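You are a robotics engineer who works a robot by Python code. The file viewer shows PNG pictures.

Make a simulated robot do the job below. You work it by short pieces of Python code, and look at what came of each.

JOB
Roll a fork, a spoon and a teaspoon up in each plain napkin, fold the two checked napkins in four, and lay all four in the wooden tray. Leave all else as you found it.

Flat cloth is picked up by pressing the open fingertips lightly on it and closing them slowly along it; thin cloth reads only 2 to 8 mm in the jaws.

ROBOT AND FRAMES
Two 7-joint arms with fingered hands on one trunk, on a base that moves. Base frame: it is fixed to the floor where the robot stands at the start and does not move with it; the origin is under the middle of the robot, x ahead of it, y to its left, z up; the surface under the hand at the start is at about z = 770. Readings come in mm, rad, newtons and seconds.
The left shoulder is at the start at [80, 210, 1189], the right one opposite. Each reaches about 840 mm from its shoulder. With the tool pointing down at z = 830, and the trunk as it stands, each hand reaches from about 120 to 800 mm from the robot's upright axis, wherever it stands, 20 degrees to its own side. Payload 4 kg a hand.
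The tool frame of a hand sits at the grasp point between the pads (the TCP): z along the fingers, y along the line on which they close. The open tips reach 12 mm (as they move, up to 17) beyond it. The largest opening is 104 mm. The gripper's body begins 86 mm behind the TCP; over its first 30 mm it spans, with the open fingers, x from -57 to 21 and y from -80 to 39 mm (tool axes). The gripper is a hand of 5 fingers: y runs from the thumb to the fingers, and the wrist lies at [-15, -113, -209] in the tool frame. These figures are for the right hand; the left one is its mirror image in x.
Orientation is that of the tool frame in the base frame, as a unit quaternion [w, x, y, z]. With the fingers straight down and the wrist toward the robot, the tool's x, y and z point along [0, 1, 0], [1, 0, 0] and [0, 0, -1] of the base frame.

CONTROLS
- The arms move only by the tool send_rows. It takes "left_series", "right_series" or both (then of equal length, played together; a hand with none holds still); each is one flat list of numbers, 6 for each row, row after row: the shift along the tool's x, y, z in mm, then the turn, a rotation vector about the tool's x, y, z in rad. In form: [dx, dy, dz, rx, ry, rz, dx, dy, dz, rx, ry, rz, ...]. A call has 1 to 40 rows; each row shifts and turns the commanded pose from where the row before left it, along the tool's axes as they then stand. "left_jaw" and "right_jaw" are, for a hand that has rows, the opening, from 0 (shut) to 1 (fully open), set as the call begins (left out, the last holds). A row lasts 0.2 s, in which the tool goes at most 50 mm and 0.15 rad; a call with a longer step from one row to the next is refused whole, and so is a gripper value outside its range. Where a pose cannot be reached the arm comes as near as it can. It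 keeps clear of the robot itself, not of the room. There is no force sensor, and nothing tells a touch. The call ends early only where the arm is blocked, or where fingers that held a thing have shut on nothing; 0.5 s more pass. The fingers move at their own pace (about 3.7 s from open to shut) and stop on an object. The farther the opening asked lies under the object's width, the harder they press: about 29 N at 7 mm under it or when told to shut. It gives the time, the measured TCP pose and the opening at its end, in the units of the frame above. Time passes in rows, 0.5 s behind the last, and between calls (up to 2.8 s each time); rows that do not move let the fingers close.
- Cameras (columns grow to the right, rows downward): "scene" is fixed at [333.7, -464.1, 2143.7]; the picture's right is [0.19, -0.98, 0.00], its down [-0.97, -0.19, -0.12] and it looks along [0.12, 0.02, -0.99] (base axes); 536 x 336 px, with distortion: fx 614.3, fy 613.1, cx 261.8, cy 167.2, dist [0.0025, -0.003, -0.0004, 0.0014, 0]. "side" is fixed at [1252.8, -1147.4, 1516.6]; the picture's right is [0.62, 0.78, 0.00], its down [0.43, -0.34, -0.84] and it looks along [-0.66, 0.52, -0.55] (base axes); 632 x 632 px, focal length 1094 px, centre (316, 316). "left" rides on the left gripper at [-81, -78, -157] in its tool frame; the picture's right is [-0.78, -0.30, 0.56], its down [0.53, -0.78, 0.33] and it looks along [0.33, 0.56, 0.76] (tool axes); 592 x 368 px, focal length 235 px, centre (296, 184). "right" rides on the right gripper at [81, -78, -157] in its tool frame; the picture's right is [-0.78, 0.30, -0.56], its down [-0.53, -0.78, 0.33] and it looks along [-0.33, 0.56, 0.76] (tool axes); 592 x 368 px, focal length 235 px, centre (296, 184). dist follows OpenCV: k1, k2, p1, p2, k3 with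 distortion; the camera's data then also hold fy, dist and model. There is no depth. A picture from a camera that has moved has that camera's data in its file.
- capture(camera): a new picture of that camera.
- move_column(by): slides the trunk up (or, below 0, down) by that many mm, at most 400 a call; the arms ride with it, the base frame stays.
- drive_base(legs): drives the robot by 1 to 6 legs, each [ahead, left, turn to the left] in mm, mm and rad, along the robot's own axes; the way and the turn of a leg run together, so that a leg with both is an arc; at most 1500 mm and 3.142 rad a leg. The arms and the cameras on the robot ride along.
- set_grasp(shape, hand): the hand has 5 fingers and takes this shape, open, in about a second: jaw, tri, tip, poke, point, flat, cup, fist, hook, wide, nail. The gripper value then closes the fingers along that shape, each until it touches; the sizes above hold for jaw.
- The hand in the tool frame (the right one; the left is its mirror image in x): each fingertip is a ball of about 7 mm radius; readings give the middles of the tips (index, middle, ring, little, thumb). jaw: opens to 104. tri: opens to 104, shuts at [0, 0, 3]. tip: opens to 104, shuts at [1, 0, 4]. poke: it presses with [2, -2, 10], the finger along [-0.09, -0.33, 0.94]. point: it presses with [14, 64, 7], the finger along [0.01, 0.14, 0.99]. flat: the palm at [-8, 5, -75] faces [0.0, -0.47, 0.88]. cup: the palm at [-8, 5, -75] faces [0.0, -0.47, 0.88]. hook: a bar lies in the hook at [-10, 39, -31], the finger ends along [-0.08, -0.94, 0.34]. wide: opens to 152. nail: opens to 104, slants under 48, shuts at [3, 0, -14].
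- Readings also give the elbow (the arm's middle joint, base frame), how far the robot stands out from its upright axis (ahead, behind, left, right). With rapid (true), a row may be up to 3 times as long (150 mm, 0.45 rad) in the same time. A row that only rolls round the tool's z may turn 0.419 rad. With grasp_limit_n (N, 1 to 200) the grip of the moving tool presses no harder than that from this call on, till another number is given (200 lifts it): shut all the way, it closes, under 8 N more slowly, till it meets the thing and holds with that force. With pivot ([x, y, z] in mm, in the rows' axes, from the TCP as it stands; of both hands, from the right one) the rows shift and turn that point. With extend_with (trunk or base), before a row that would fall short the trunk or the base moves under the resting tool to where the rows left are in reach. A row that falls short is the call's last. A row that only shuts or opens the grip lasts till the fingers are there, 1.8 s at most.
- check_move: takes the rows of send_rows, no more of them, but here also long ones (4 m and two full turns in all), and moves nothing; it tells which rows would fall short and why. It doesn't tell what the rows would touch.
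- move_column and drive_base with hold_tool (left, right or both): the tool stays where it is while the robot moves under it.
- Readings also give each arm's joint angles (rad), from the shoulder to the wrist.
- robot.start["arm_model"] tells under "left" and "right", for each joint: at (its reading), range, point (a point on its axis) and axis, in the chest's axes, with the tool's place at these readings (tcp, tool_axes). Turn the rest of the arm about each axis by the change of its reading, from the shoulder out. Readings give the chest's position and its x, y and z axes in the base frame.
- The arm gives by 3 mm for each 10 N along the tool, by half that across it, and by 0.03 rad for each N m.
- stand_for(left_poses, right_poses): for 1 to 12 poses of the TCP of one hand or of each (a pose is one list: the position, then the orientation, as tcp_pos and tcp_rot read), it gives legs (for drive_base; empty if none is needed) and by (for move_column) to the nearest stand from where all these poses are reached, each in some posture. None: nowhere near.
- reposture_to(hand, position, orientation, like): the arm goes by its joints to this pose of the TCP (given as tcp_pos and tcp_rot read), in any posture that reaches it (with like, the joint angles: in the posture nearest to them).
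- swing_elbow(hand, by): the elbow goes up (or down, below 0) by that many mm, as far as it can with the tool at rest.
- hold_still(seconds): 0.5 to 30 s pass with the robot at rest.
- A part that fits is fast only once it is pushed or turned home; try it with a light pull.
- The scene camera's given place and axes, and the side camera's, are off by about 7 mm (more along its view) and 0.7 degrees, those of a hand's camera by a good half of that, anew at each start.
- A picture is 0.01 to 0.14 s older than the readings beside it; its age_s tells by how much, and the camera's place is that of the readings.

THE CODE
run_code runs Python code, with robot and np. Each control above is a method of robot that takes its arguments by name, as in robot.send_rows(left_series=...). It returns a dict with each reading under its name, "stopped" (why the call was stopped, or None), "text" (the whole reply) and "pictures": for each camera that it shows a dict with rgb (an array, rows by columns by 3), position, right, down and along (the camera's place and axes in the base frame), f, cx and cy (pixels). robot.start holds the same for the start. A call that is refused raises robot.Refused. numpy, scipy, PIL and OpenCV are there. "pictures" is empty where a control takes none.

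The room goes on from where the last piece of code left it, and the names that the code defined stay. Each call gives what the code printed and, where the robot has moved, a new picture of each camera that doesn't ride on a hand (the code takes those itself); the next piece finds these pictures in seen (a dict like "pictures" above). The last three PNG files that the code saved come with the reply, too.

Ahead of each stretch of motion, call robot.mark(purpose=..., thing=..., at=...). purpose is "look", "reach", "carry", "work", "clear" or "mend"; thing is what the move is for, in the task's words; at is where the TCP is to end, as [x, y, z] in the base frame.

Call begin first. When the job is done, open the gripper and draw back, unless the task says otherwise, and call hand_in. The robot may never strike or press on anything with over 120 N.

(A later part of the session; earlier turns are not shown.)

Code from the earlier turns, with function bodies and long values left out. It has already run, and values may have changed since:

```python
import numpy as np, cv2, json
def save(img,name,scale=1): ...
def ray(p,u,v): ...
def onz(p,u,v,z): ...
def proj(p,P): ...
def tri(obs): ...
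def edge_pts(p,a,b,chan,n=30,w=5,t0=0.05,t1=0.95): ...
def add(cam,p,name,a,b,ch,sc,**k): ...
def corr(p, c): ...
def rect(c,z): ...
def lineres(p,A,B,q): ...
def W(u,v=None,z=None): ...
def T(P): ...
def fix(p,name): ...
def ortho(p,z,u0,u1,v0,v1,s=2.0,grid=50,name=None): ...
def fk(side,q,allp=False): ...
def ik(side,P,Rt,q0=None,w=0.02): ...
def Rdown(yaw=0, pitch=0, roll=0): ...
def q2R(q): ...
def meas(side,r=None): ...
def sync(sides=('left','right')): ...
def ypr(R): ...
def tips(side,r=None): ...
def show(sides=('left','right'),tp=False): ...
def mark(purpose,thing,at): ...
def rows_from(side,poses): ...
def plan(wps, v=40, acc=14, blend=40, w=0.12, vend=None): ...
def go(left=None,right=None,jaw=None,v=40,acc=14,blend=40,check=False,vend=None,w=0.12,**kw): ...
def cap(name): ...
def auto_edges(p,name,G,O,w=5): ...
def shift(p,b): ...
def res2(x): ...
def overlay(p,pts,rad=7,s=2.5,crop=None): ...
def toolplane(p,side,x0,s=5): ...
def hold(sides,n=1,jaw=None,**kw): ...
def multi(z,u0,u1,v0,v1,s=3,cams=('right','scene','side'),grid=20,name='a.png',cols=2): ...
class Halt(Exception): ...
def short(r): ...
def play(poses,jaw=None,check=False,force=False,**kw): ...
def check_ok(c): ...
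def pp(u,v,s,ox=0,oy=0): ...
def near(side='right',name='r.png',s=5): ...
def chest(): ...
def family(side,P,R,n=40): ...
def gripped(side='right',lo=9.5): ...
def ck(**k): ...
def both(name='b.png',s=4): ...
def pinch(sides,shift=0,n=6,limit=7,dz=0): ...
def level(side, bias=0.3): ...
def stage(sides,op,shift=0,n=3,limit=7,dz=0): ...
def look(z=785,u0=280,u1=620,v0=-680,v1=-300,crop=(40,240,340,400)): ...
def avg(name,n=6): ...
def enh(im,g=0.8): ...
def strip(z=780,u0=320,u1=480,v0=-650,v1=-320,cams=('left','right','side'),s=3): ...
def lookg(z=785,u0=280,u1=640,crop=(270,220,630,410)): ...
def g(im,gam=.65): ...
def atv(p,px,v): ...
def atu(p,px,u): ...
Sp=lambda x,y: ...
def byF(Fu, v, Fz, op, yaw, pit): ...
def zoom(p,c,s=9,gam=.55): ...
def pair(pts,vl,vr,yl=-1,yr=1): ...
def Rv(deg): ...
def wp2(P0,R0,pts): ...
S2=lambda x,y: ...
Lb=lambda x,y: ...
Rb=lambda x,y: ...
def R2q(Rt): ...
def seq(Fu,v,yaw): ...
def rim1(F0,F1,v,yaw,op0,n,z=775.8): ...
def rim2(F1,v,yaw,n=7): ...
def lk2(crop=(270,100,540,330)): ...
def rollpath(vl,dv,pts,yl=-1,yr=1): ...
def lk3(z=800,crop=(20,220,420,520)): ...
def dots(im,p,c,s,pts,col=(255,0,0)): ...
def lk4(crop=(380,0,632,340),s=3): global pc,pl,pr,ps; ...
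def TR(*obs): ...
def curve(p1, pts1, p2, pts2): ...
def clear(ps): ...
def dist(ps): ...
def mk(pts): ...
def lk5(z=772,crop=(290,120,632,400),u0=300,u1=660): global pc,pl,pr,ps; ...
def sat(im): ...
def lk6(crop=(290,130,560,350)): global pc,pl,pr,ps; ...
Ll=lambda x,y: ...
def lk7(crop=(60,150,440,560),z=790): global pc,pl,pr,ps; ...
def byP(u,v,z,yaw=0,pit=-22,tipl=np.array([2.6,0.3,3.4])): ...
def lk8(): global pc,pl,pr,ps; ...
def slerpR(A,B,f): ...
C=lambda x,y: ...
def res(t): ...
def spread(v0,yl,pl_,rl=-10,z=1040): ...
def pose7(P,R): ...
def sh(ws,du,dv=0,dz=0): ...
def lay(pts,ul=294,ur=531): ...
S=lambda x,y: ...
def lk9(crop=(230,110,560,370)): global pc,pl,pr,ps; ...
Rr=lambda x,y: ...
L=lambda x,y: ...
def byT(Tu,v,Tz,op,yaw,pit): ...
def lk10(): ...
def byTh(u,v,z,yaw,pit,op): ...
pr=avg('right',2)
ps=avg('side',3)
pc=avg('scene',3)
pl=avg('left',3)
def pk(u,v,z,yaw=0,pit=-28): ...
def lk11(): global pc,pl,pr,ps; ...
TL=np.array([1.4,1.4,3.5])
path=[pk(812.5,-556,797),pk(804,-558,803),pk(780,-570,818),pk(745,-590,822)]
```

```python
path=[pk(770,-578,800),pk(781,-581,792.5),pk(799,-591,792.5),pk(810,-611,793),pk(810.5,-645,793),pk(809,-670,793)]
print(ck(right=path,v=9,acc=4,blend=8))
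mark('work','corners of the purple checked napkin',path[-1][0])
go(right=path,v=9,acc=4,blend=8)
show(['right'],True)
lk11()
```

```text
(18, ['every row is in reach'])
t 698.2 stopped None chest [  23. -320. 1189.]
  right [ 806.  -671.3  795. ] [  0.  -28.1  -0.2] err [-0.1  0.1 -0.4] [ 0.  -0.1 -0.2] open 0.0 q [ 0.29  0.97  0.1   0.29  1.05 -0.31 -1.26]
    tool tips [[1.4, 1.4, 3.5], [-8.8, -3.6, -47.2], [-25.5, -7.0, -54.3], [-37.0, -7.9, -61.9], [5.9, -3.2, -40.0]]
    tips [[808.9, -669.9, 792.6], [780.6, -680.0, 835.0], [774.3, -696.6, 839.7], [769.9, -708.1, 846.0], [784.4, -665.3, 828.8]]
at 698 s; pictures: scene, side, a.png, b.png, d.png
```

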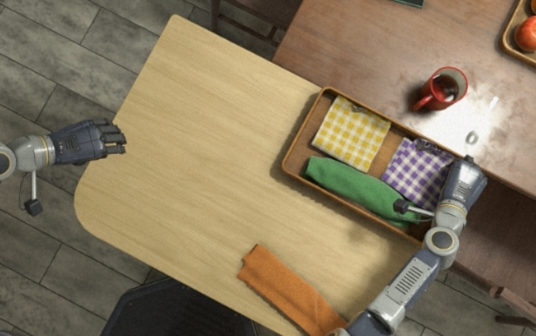

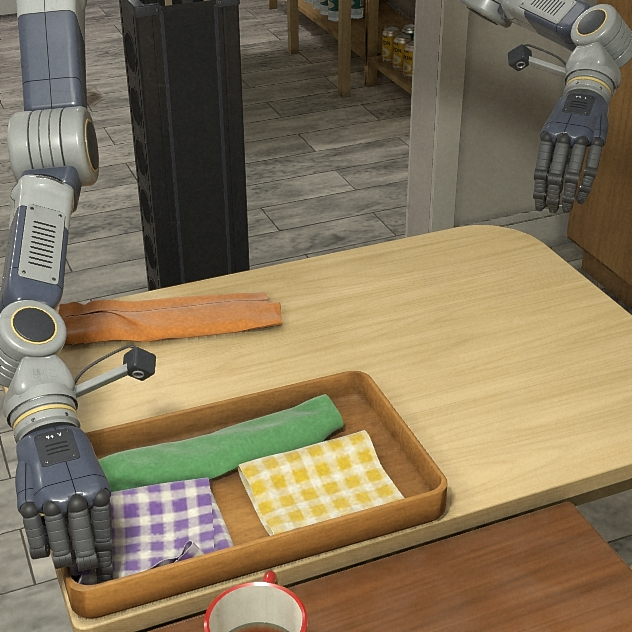

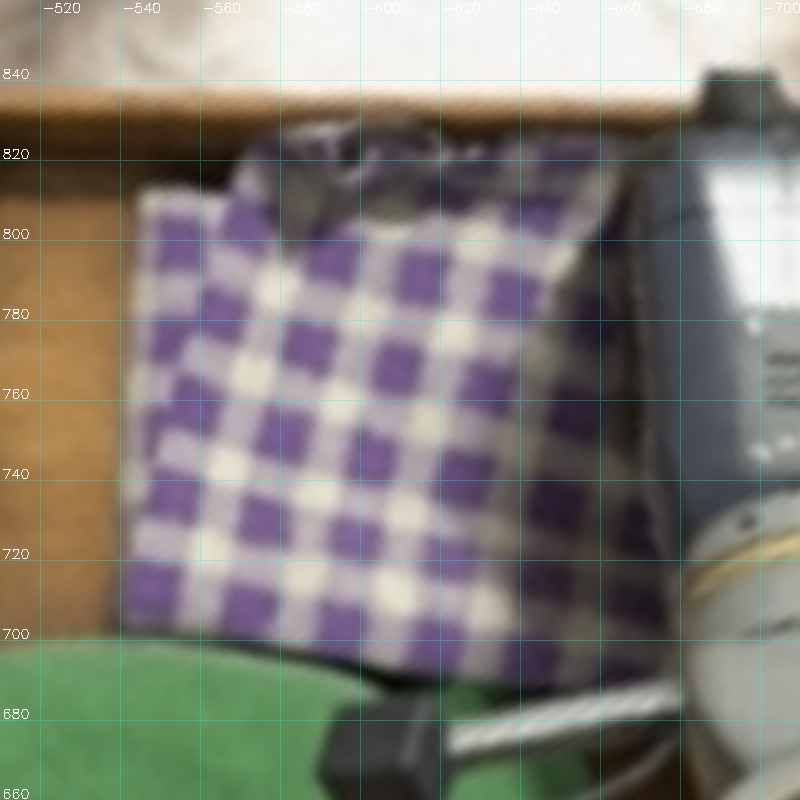

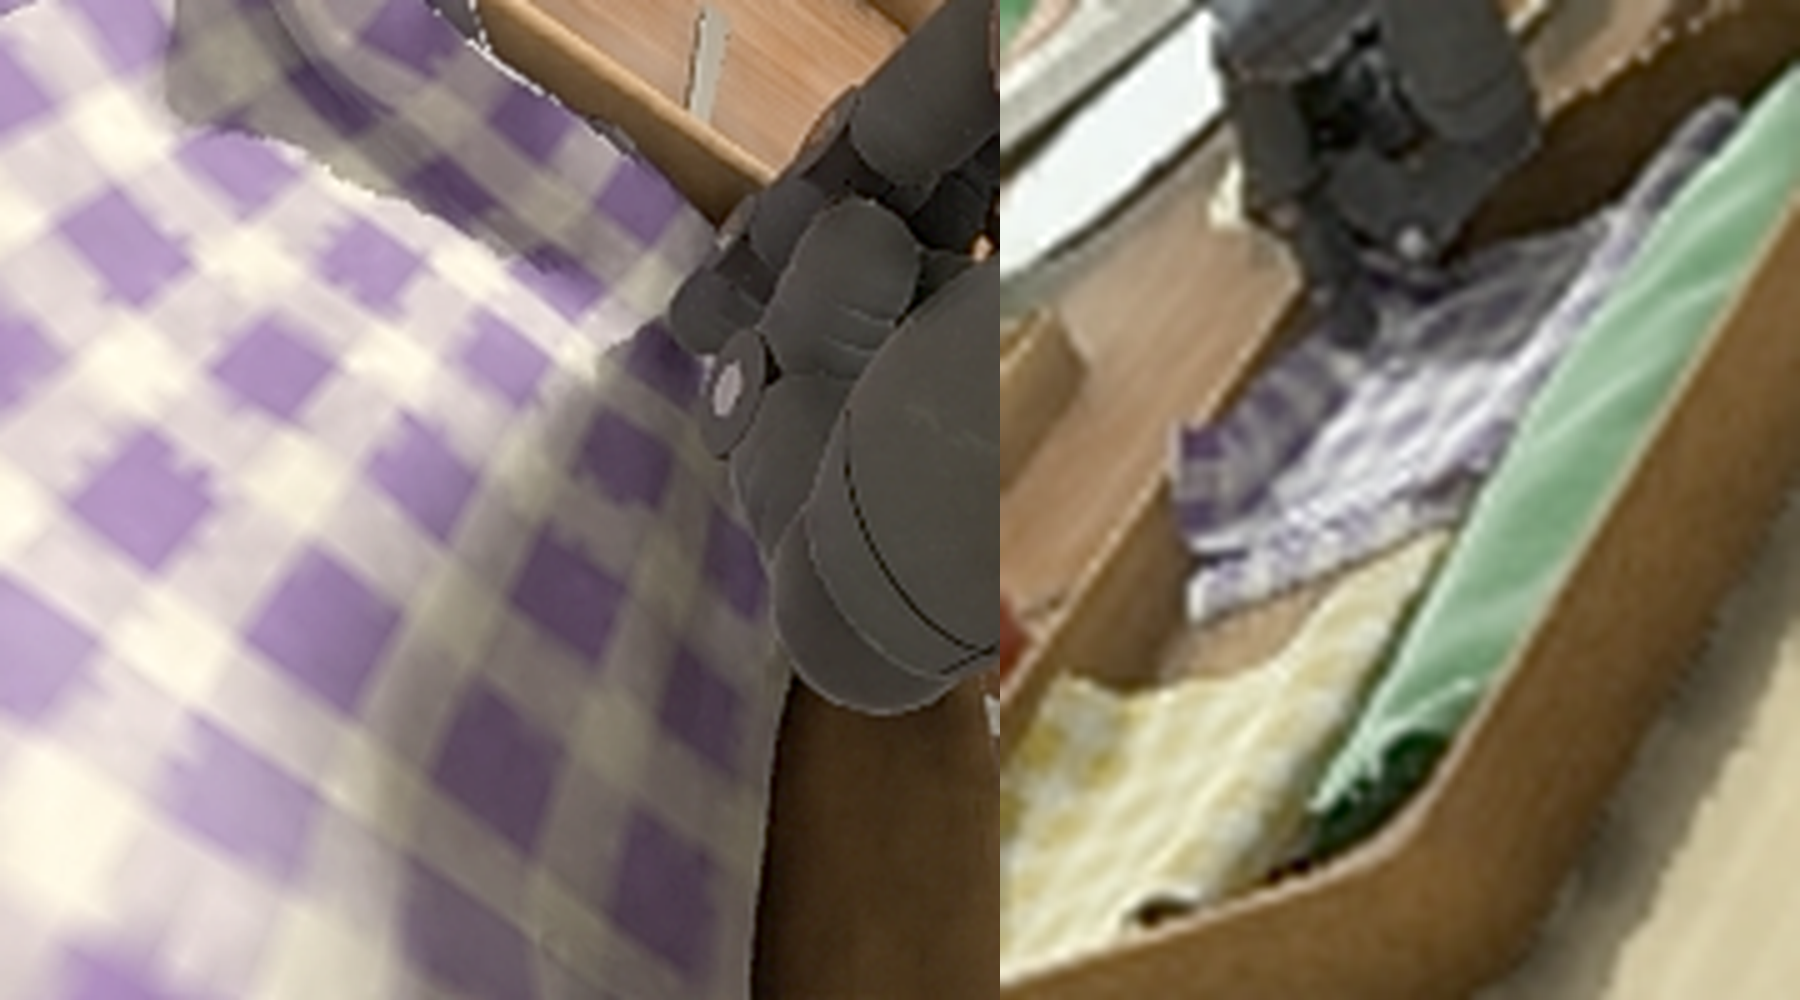

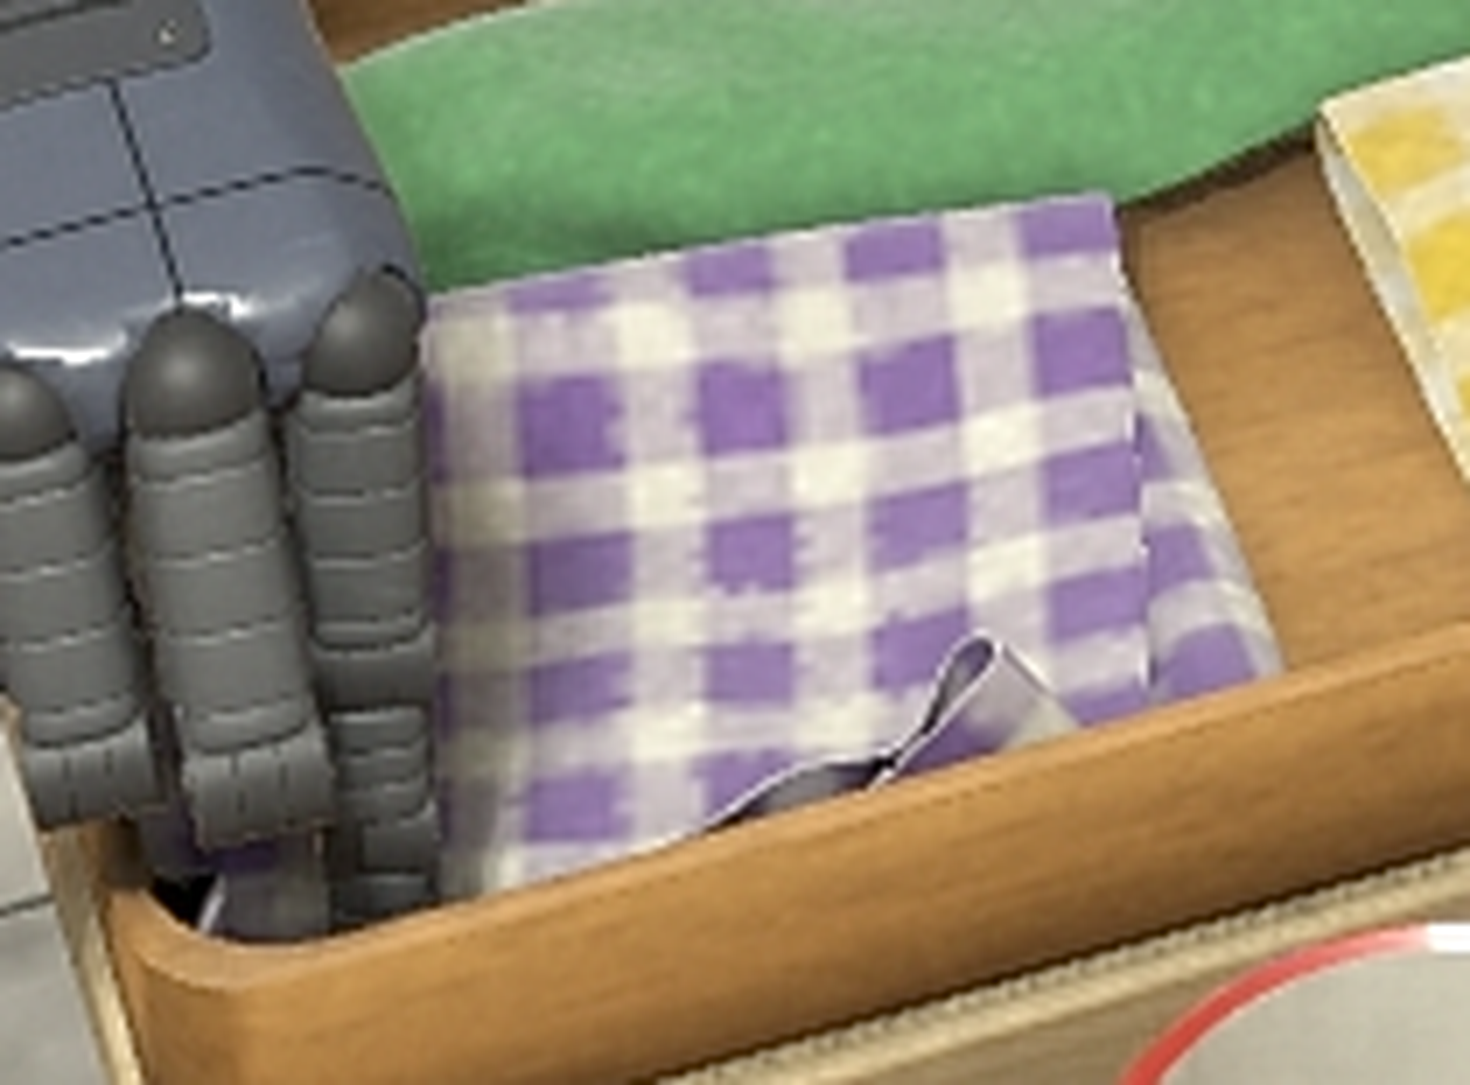

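```python
path=[pk(811,-667,789.5),pk(811.5,-646,789.5)]
print(ck(right=path,v=6,acc=3,blend=3))
mark('work','corners of the purple checked napkin',path[-1][0])
go(right=path,v=6,acc=3,blend=3)
show(['right'],True)
def lk11():
    global pl,pr,ps,pc
    pl=avg('left',2);pr=avg('right',2);ps=avg('side',2);pc=avg('scene',2)
    ortho(pc,790,660,860,-710,-510,4,name='a.png',grid=20)
    save(np.hstack([zoom(pr,(110,118,360,368),4,.65),zoom(pl,(320,0,400,100),10,.7)]),'b.png')
    save(zoom(ps,(50,450,260,605),7,.85),'d.png')
lk11()
```

```text
(6, ['every row is in reach'])
t 699.7 stopped None chest [  23. -320. 1189.]
  right [ 808.9 -647.3  792. ] [  0.  -28.1  -0.2] err [0.3 0.1 0.1] [ 0.  -0.1 -0.2] open 0.0 q [ 0.25  0.94  0.08  0.32  0.99 -0.27 -1.16]
    tool tips [[1.4, 1.4, 3.5], [-8.8, -3.6, -47.2], [-25.5, -7.0, -54.3], [-37.0, -7.9, -61.9], [5.9, -3.2, -40.0]]
    tips [[811.8, -645.9, 789.6], [783.5, -655.9, 832.0], [777.2, -672.6, 836.7], [772.8, -684.0, 843.0], [787.3, -641.2, 825.8]]
at 700 s; pictures: scene, side, a.png, b.png, d.png
```

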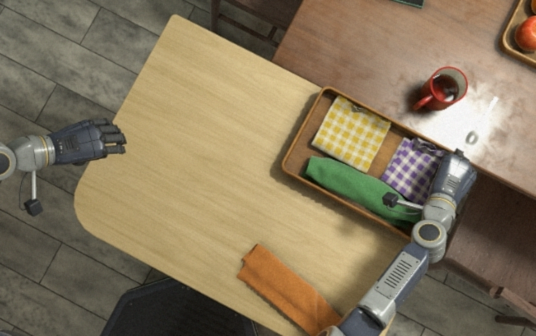

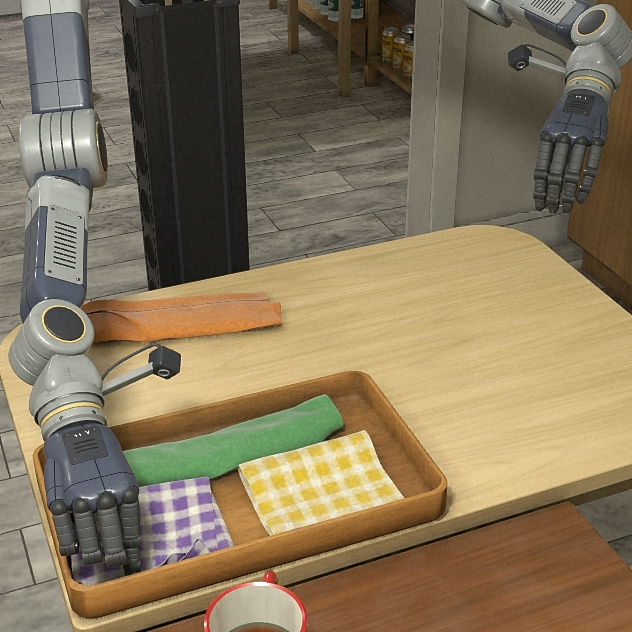

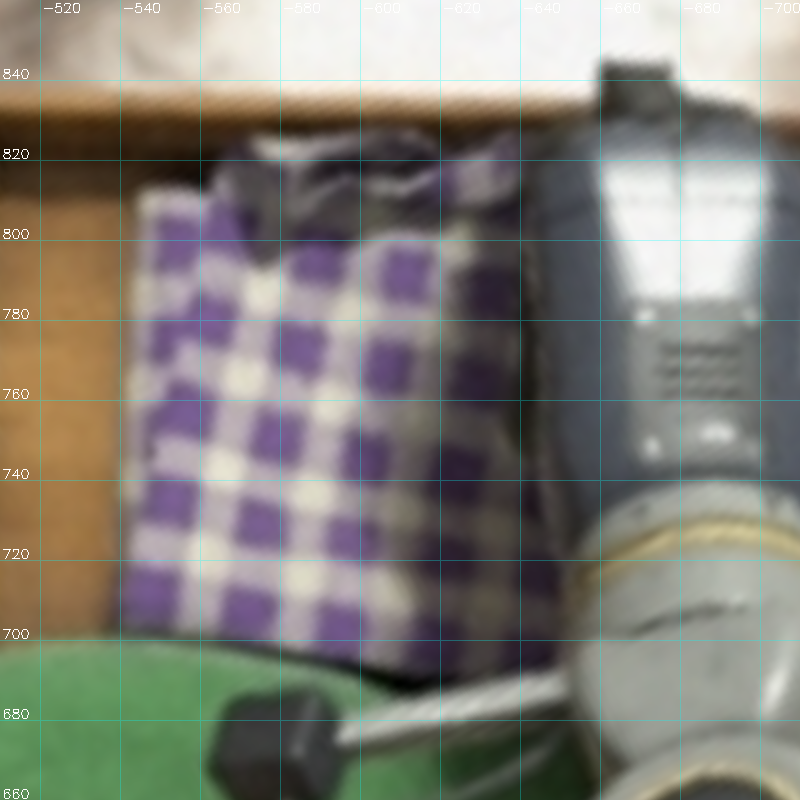

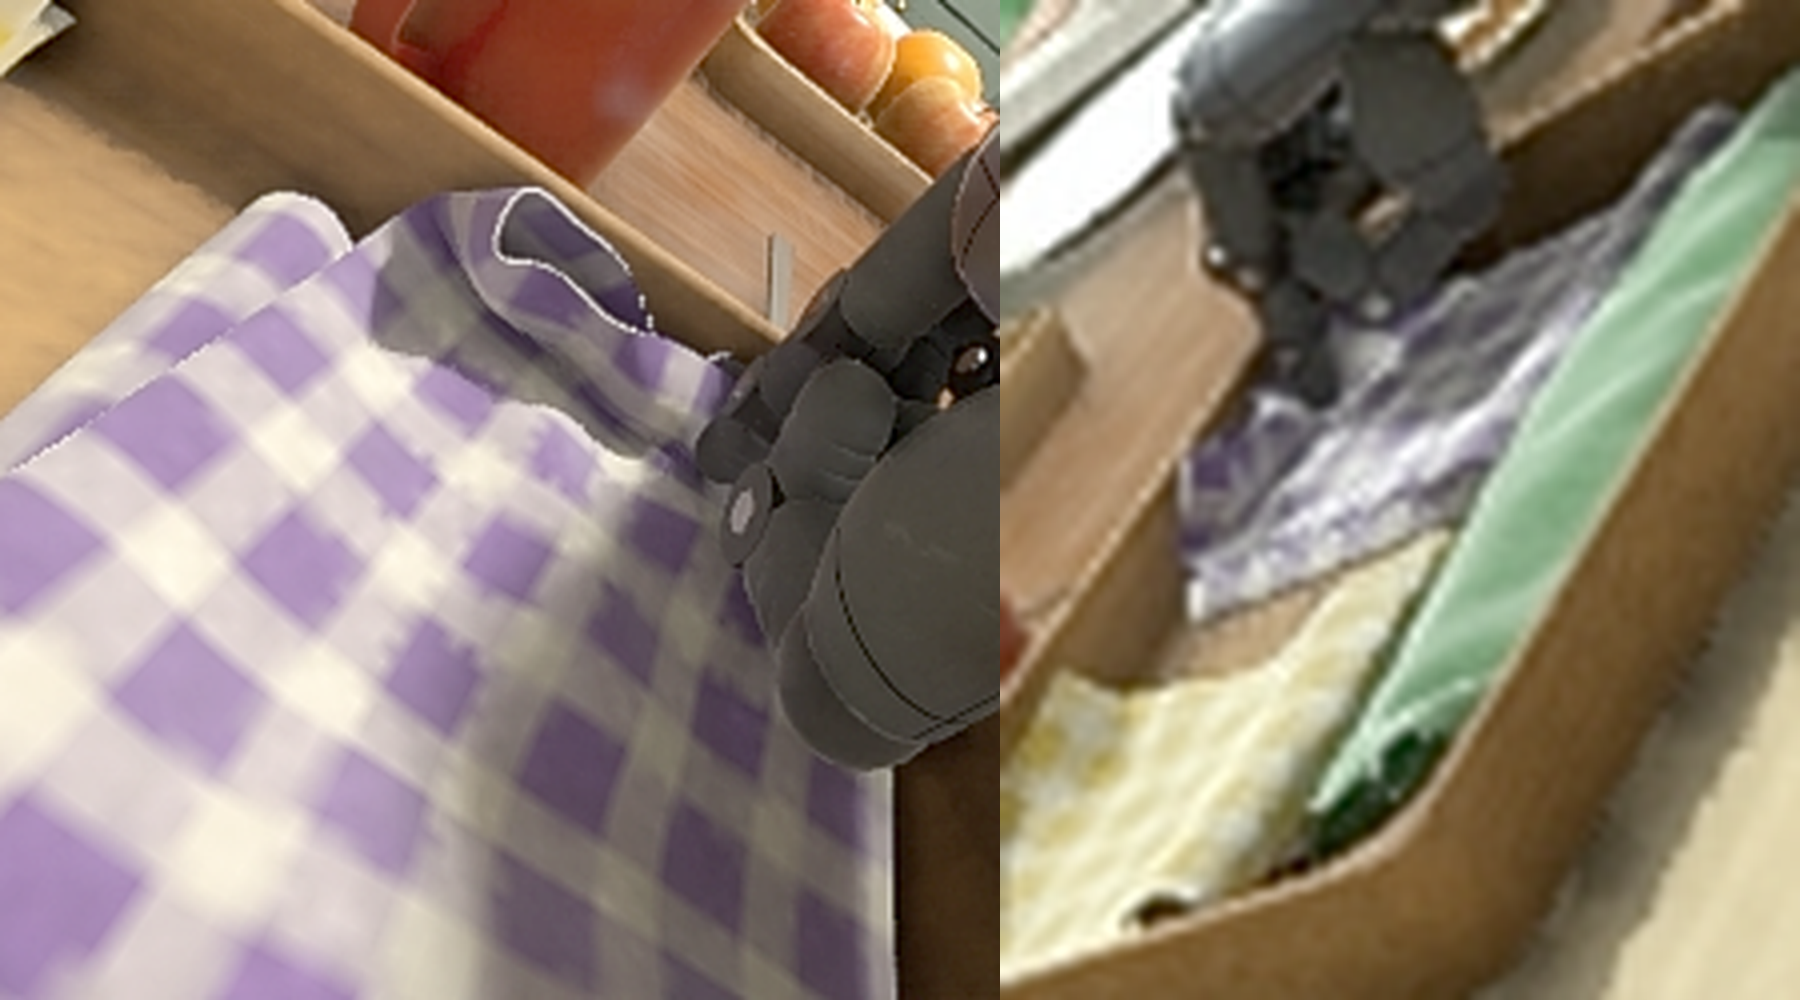

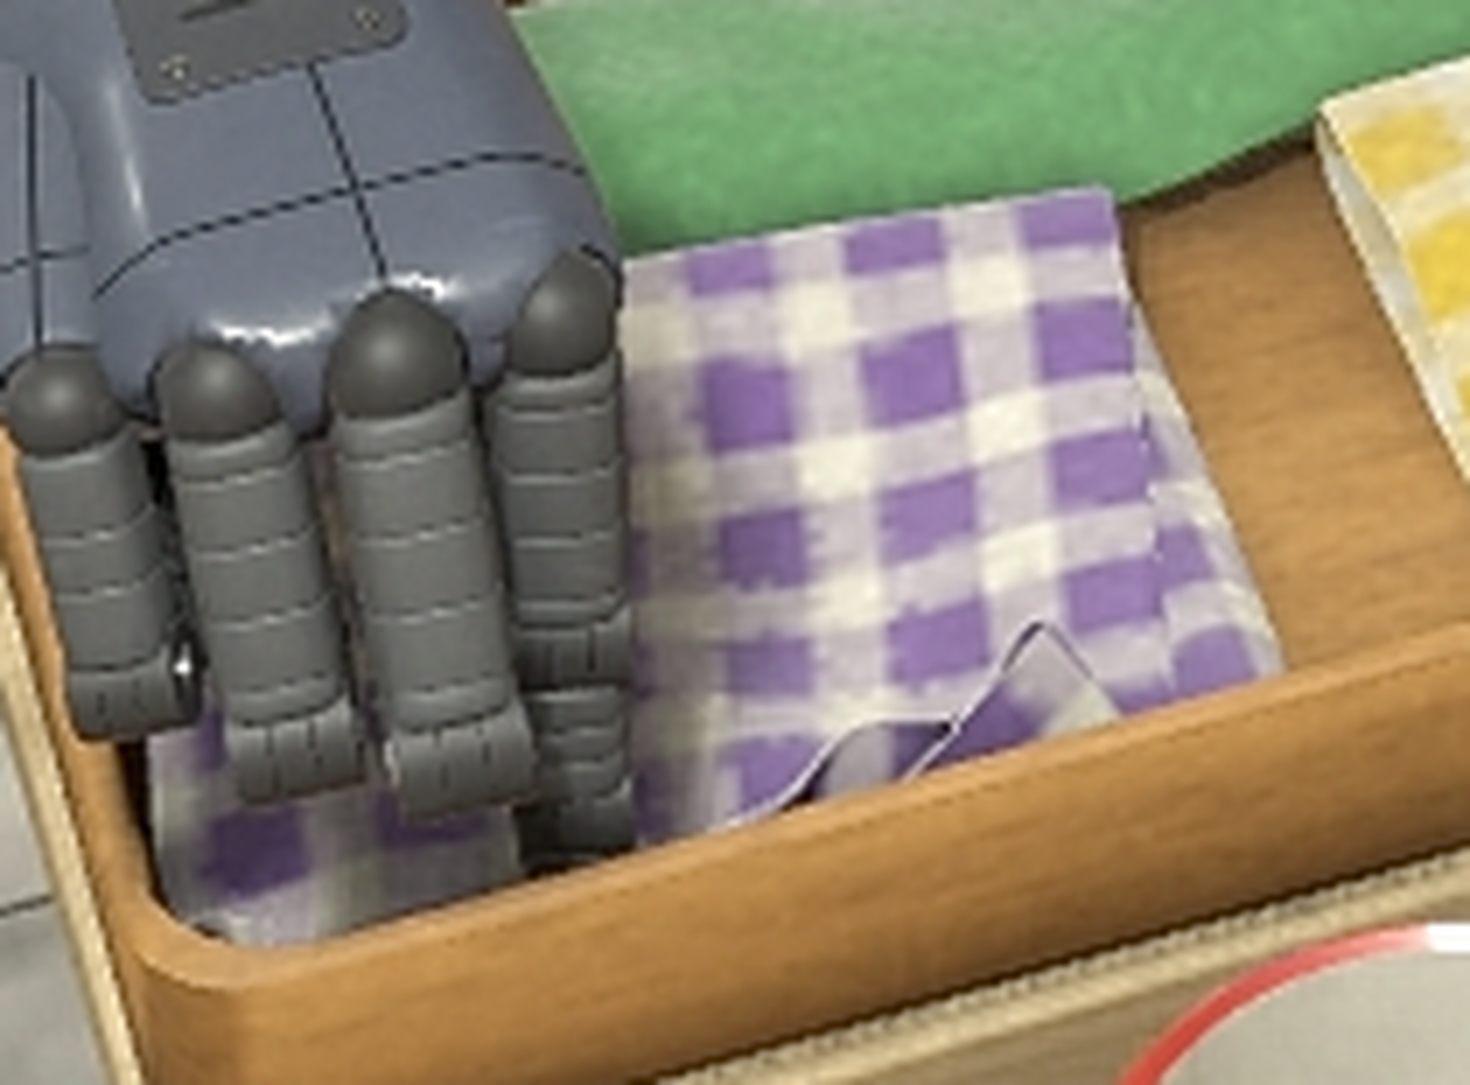

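```python
path=[pk(800,-642,800),pk(790,-615,806),pk(795,-588,800),pk(806,-586,798),pk(814.5,-585,797)]
print(ck(right=path,v=10,acc=4,blend=6,vend=2))
mark('reach','corners of the purple checked napkin',path[-1][0])
go(right=path,v=10,acc=4,blend=6,vend=2)
show(['right'],True)
lk11()
```

```text
(12, ['every row is in reach'])
t 702.5 stopped None chest [  23. -320. 1189.]
  right [ 811.9 -586.3  799.8] [  0.  -28.2  -0.3] err [0.3 0.1 0.4] [ 0.  -0.2 -0.3] open 0.0 q [ 0.13  0.87  0.08  0.47  0.53 -0.24 -0.65]
    tool tips [[1.4, 1.4, 3.5], [-8.8, -3.6, -47.2], [-25.5, -7.0, -54.3], [-37.0, -7.9, -61.9], [5.9, -3.2, -40.0]]
    tips [[814.8, -584.9, 797.4], [786.5, -594.9, 839.8], [780.1, -611.5, 844.5], [775.7, -623.0, 850.8], [790.2, -580.2, 833.5]]
at 703 s; pictures: scene, side, a.png, b.png, d.png
```

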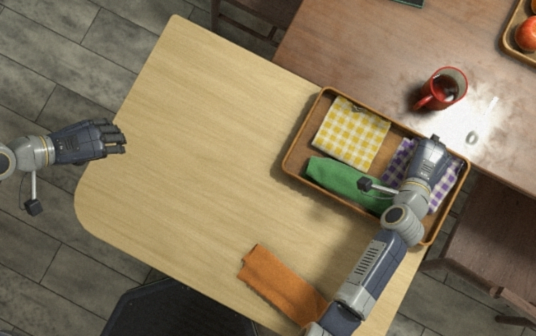

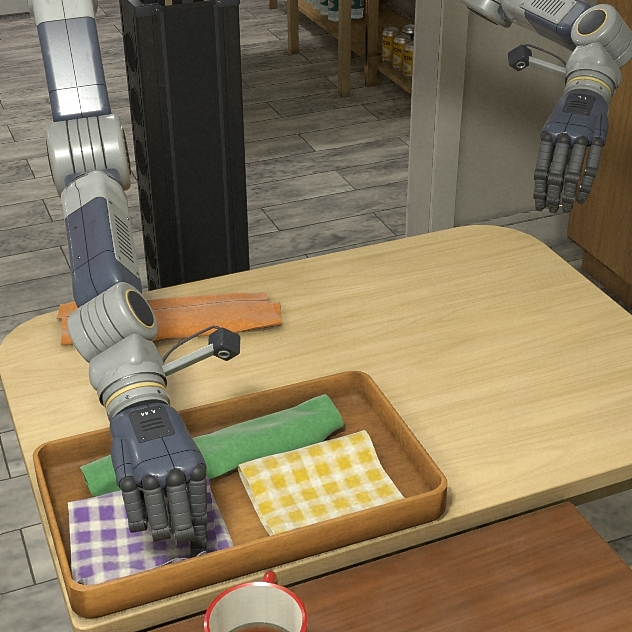

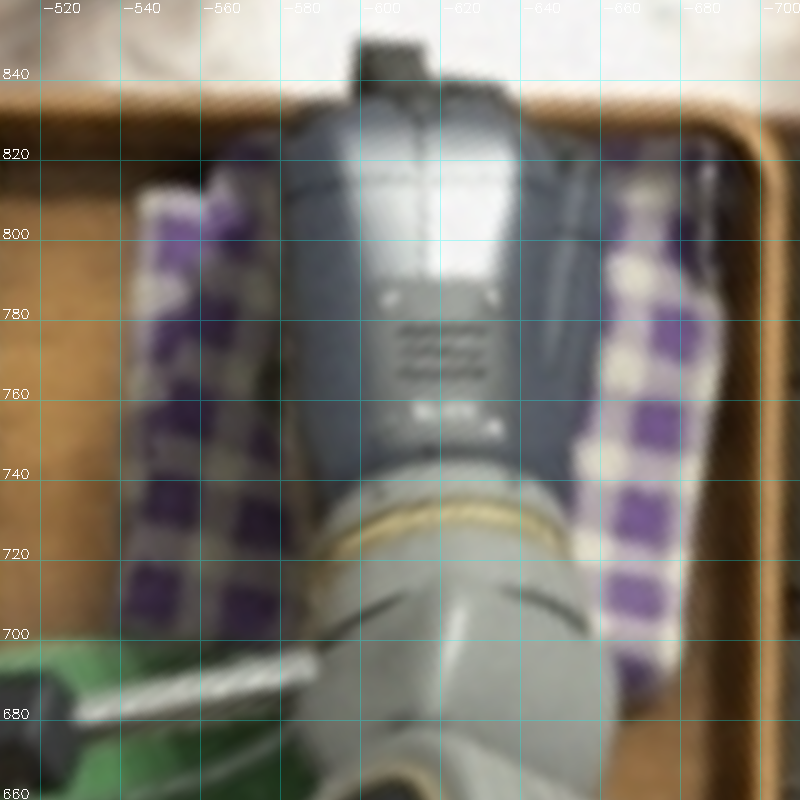

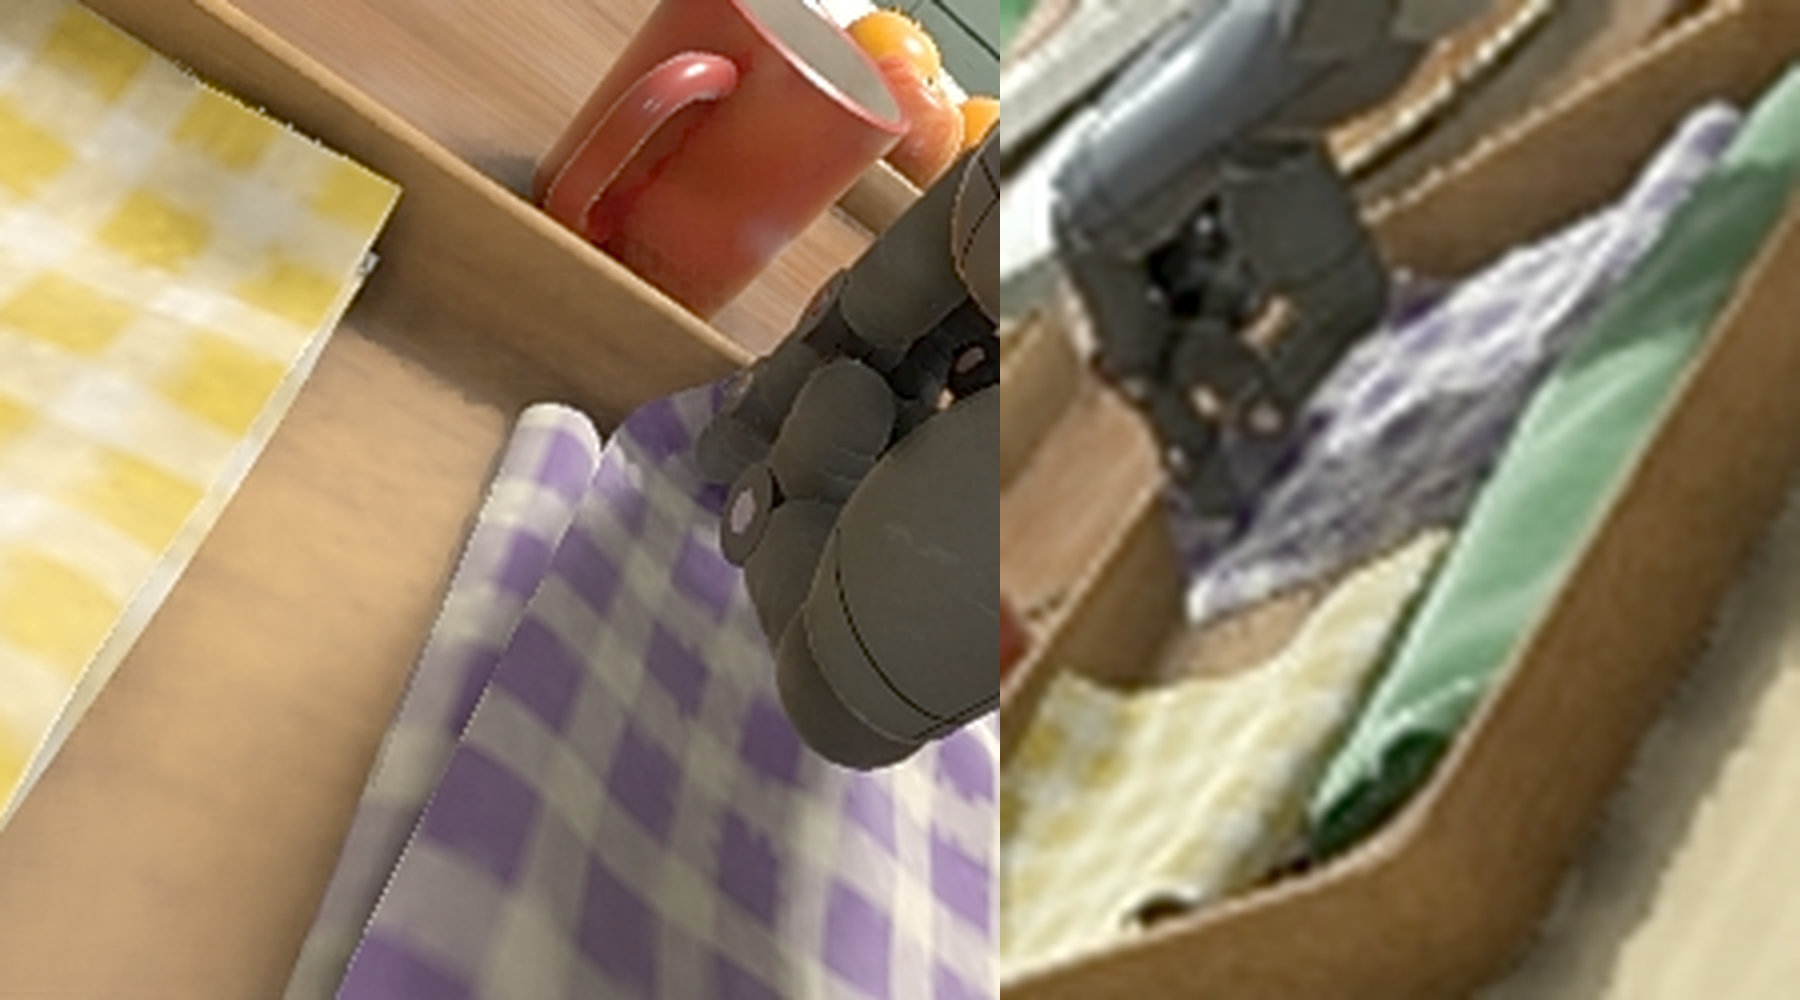

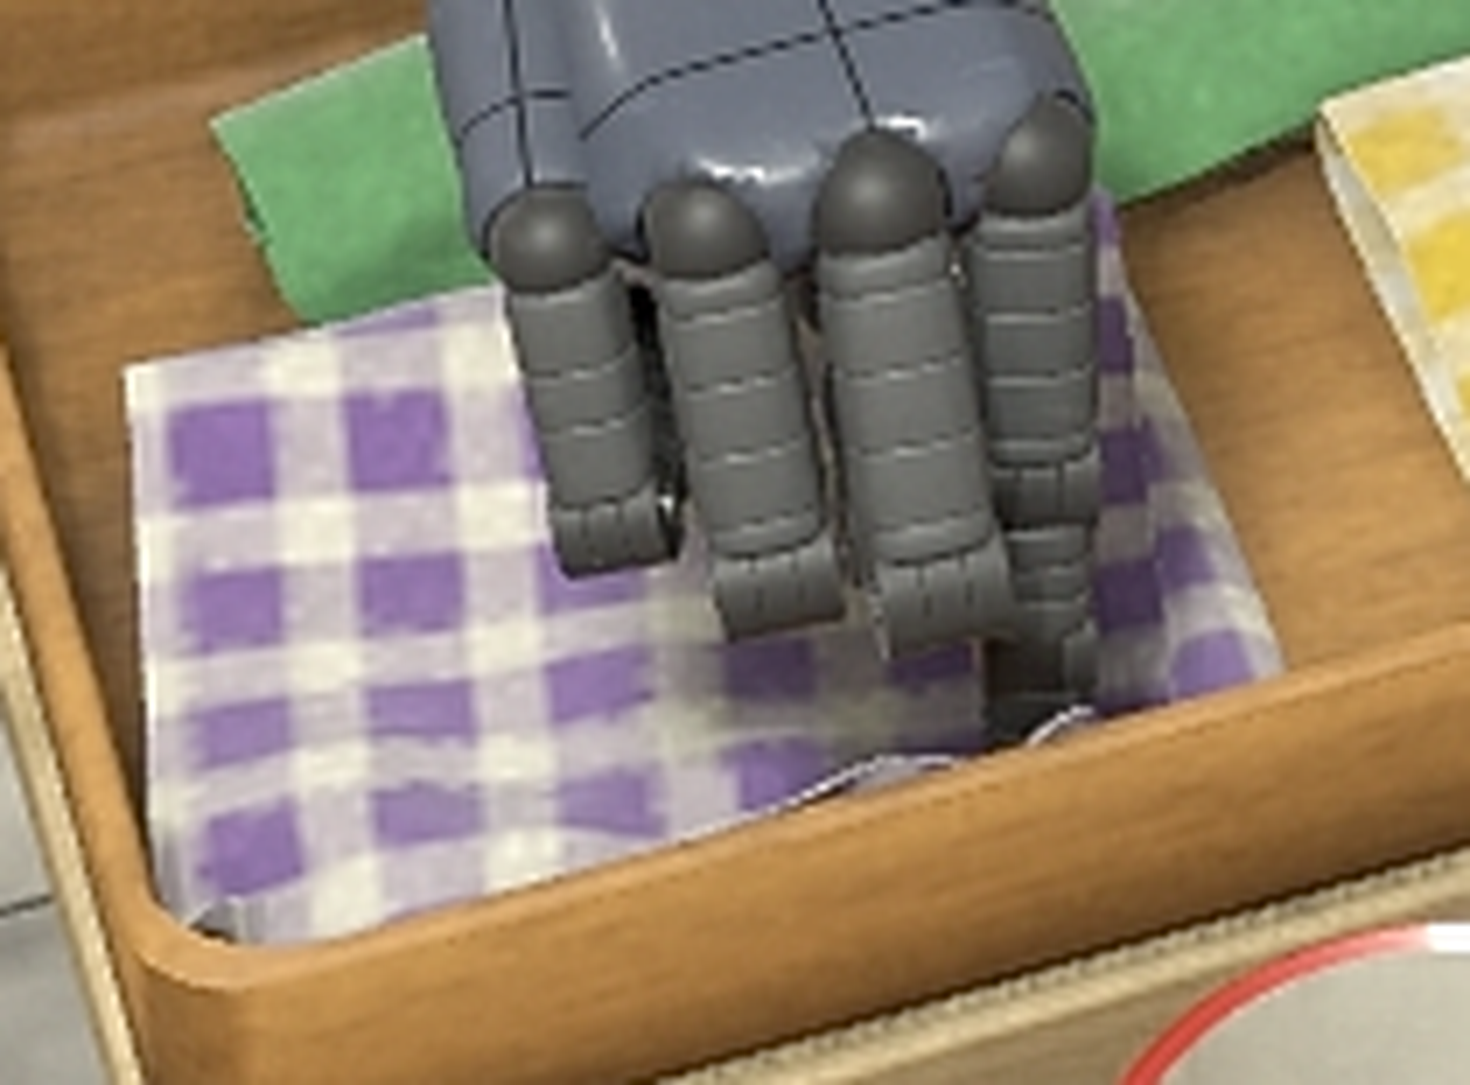

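```python
for px in ((400,130),(560,240),(700,335)):
    print('rim inner',T(onz(pr,110+px[0]/4,118+px[1]/4,808)).round(1))
for px in ((360,312),(450,355),(520,390)):
    print('foot',T(onz(pr,110+px[0]/4,118+px[1]/4,777.3)).round(1))
mark('work','corners of the purple checked napkin',pk(817,-585,797)[0])
play({'right':[pk(816.5,-585,797)]})
show(['right'],True)
```

```text
rim inner [ 830.8 -498.   808. ]
rim inner [ 829.3 -533.4  808. ]
rim inner [ 828.2 -568.1  808. ]
foot [ 818.  -510.7  777.3]
foot [ 820.3 -529.5  777.3]
foot [ 821.8 -545.4  777.3]
t 703.1 stopped None chest [  23. -320. 1189.]
  right [ 813.4 -586.   799.9] [  0.  -28.1  -0.2] err [-0.2  0.4  0.5] [ 0.  -0.1 -0.2] open 0.0 q [ 0.13  0.88  0.07  0.45  0.55 -0.24 -0.66]
    tool tips [[1.4, 1.4, 3.5], [-8.8, -3.6, -47.2], [-25.5, -7.0, -54.3], [-37.0, -7.9, -61.9], [5.9, -3.2, -40.0]]
    tips [[816.3, -584.6, 797.5], [788.0, -594.6, 839.9], [781.6, -611.3, 844.6], [777.2, -622.7, 850.9], [791.8, -579.9, 833.7]]
at 703 s; pictures: scene, side
```

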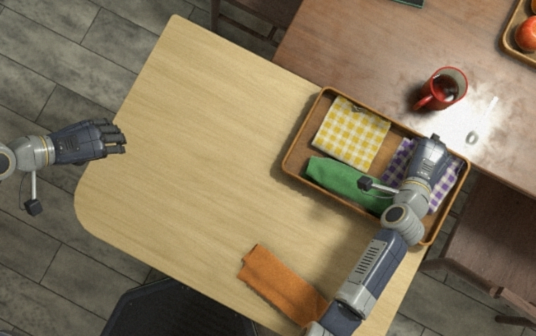

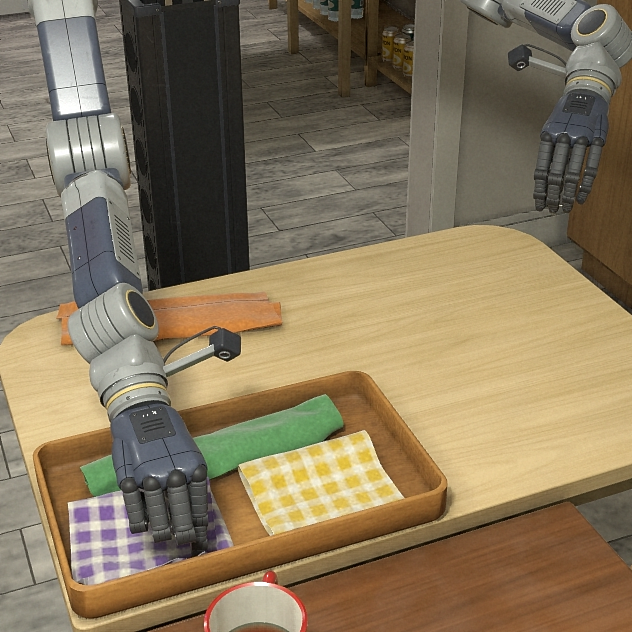

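```python
mark('work','corners of the purple checked napkin',pk(817.5,-573,796)[0])
go(right=[pk(817.5,-573,796)],v=4,acc=3)
show(['right'],True)
lk11()
```

```text
t 704.4 stopped None chest [  23. -320. 1189.]
  right [ 814.2 -574.3  798.8] [  0.  -28.2  -0.3] err [-0.4  0.1  0.4] [ 0.  -0.2 -0.3] open 0.0 q [ 0.1   0.88  0.09  0.45  0.48 -0.23 -0.6 ]
    tool tips [[1.6, 0.1, 3.1], [-8.8, -3.6, -47.2], [-25.5, -7.0, -54.3], [-37.0, -7.9, -61.9], [5.9, -3.2, -40.0]]
    tips [[815.8, -572.7, 796.1], [788.8, -582.8, 838.8], [782.4, -599.5, 843.5], [778.0, -611.0, 849.8], [792.6, -568.2, 832.5]]
at 704 s; pictures: scene, side, a.png, b.png, d.png
```

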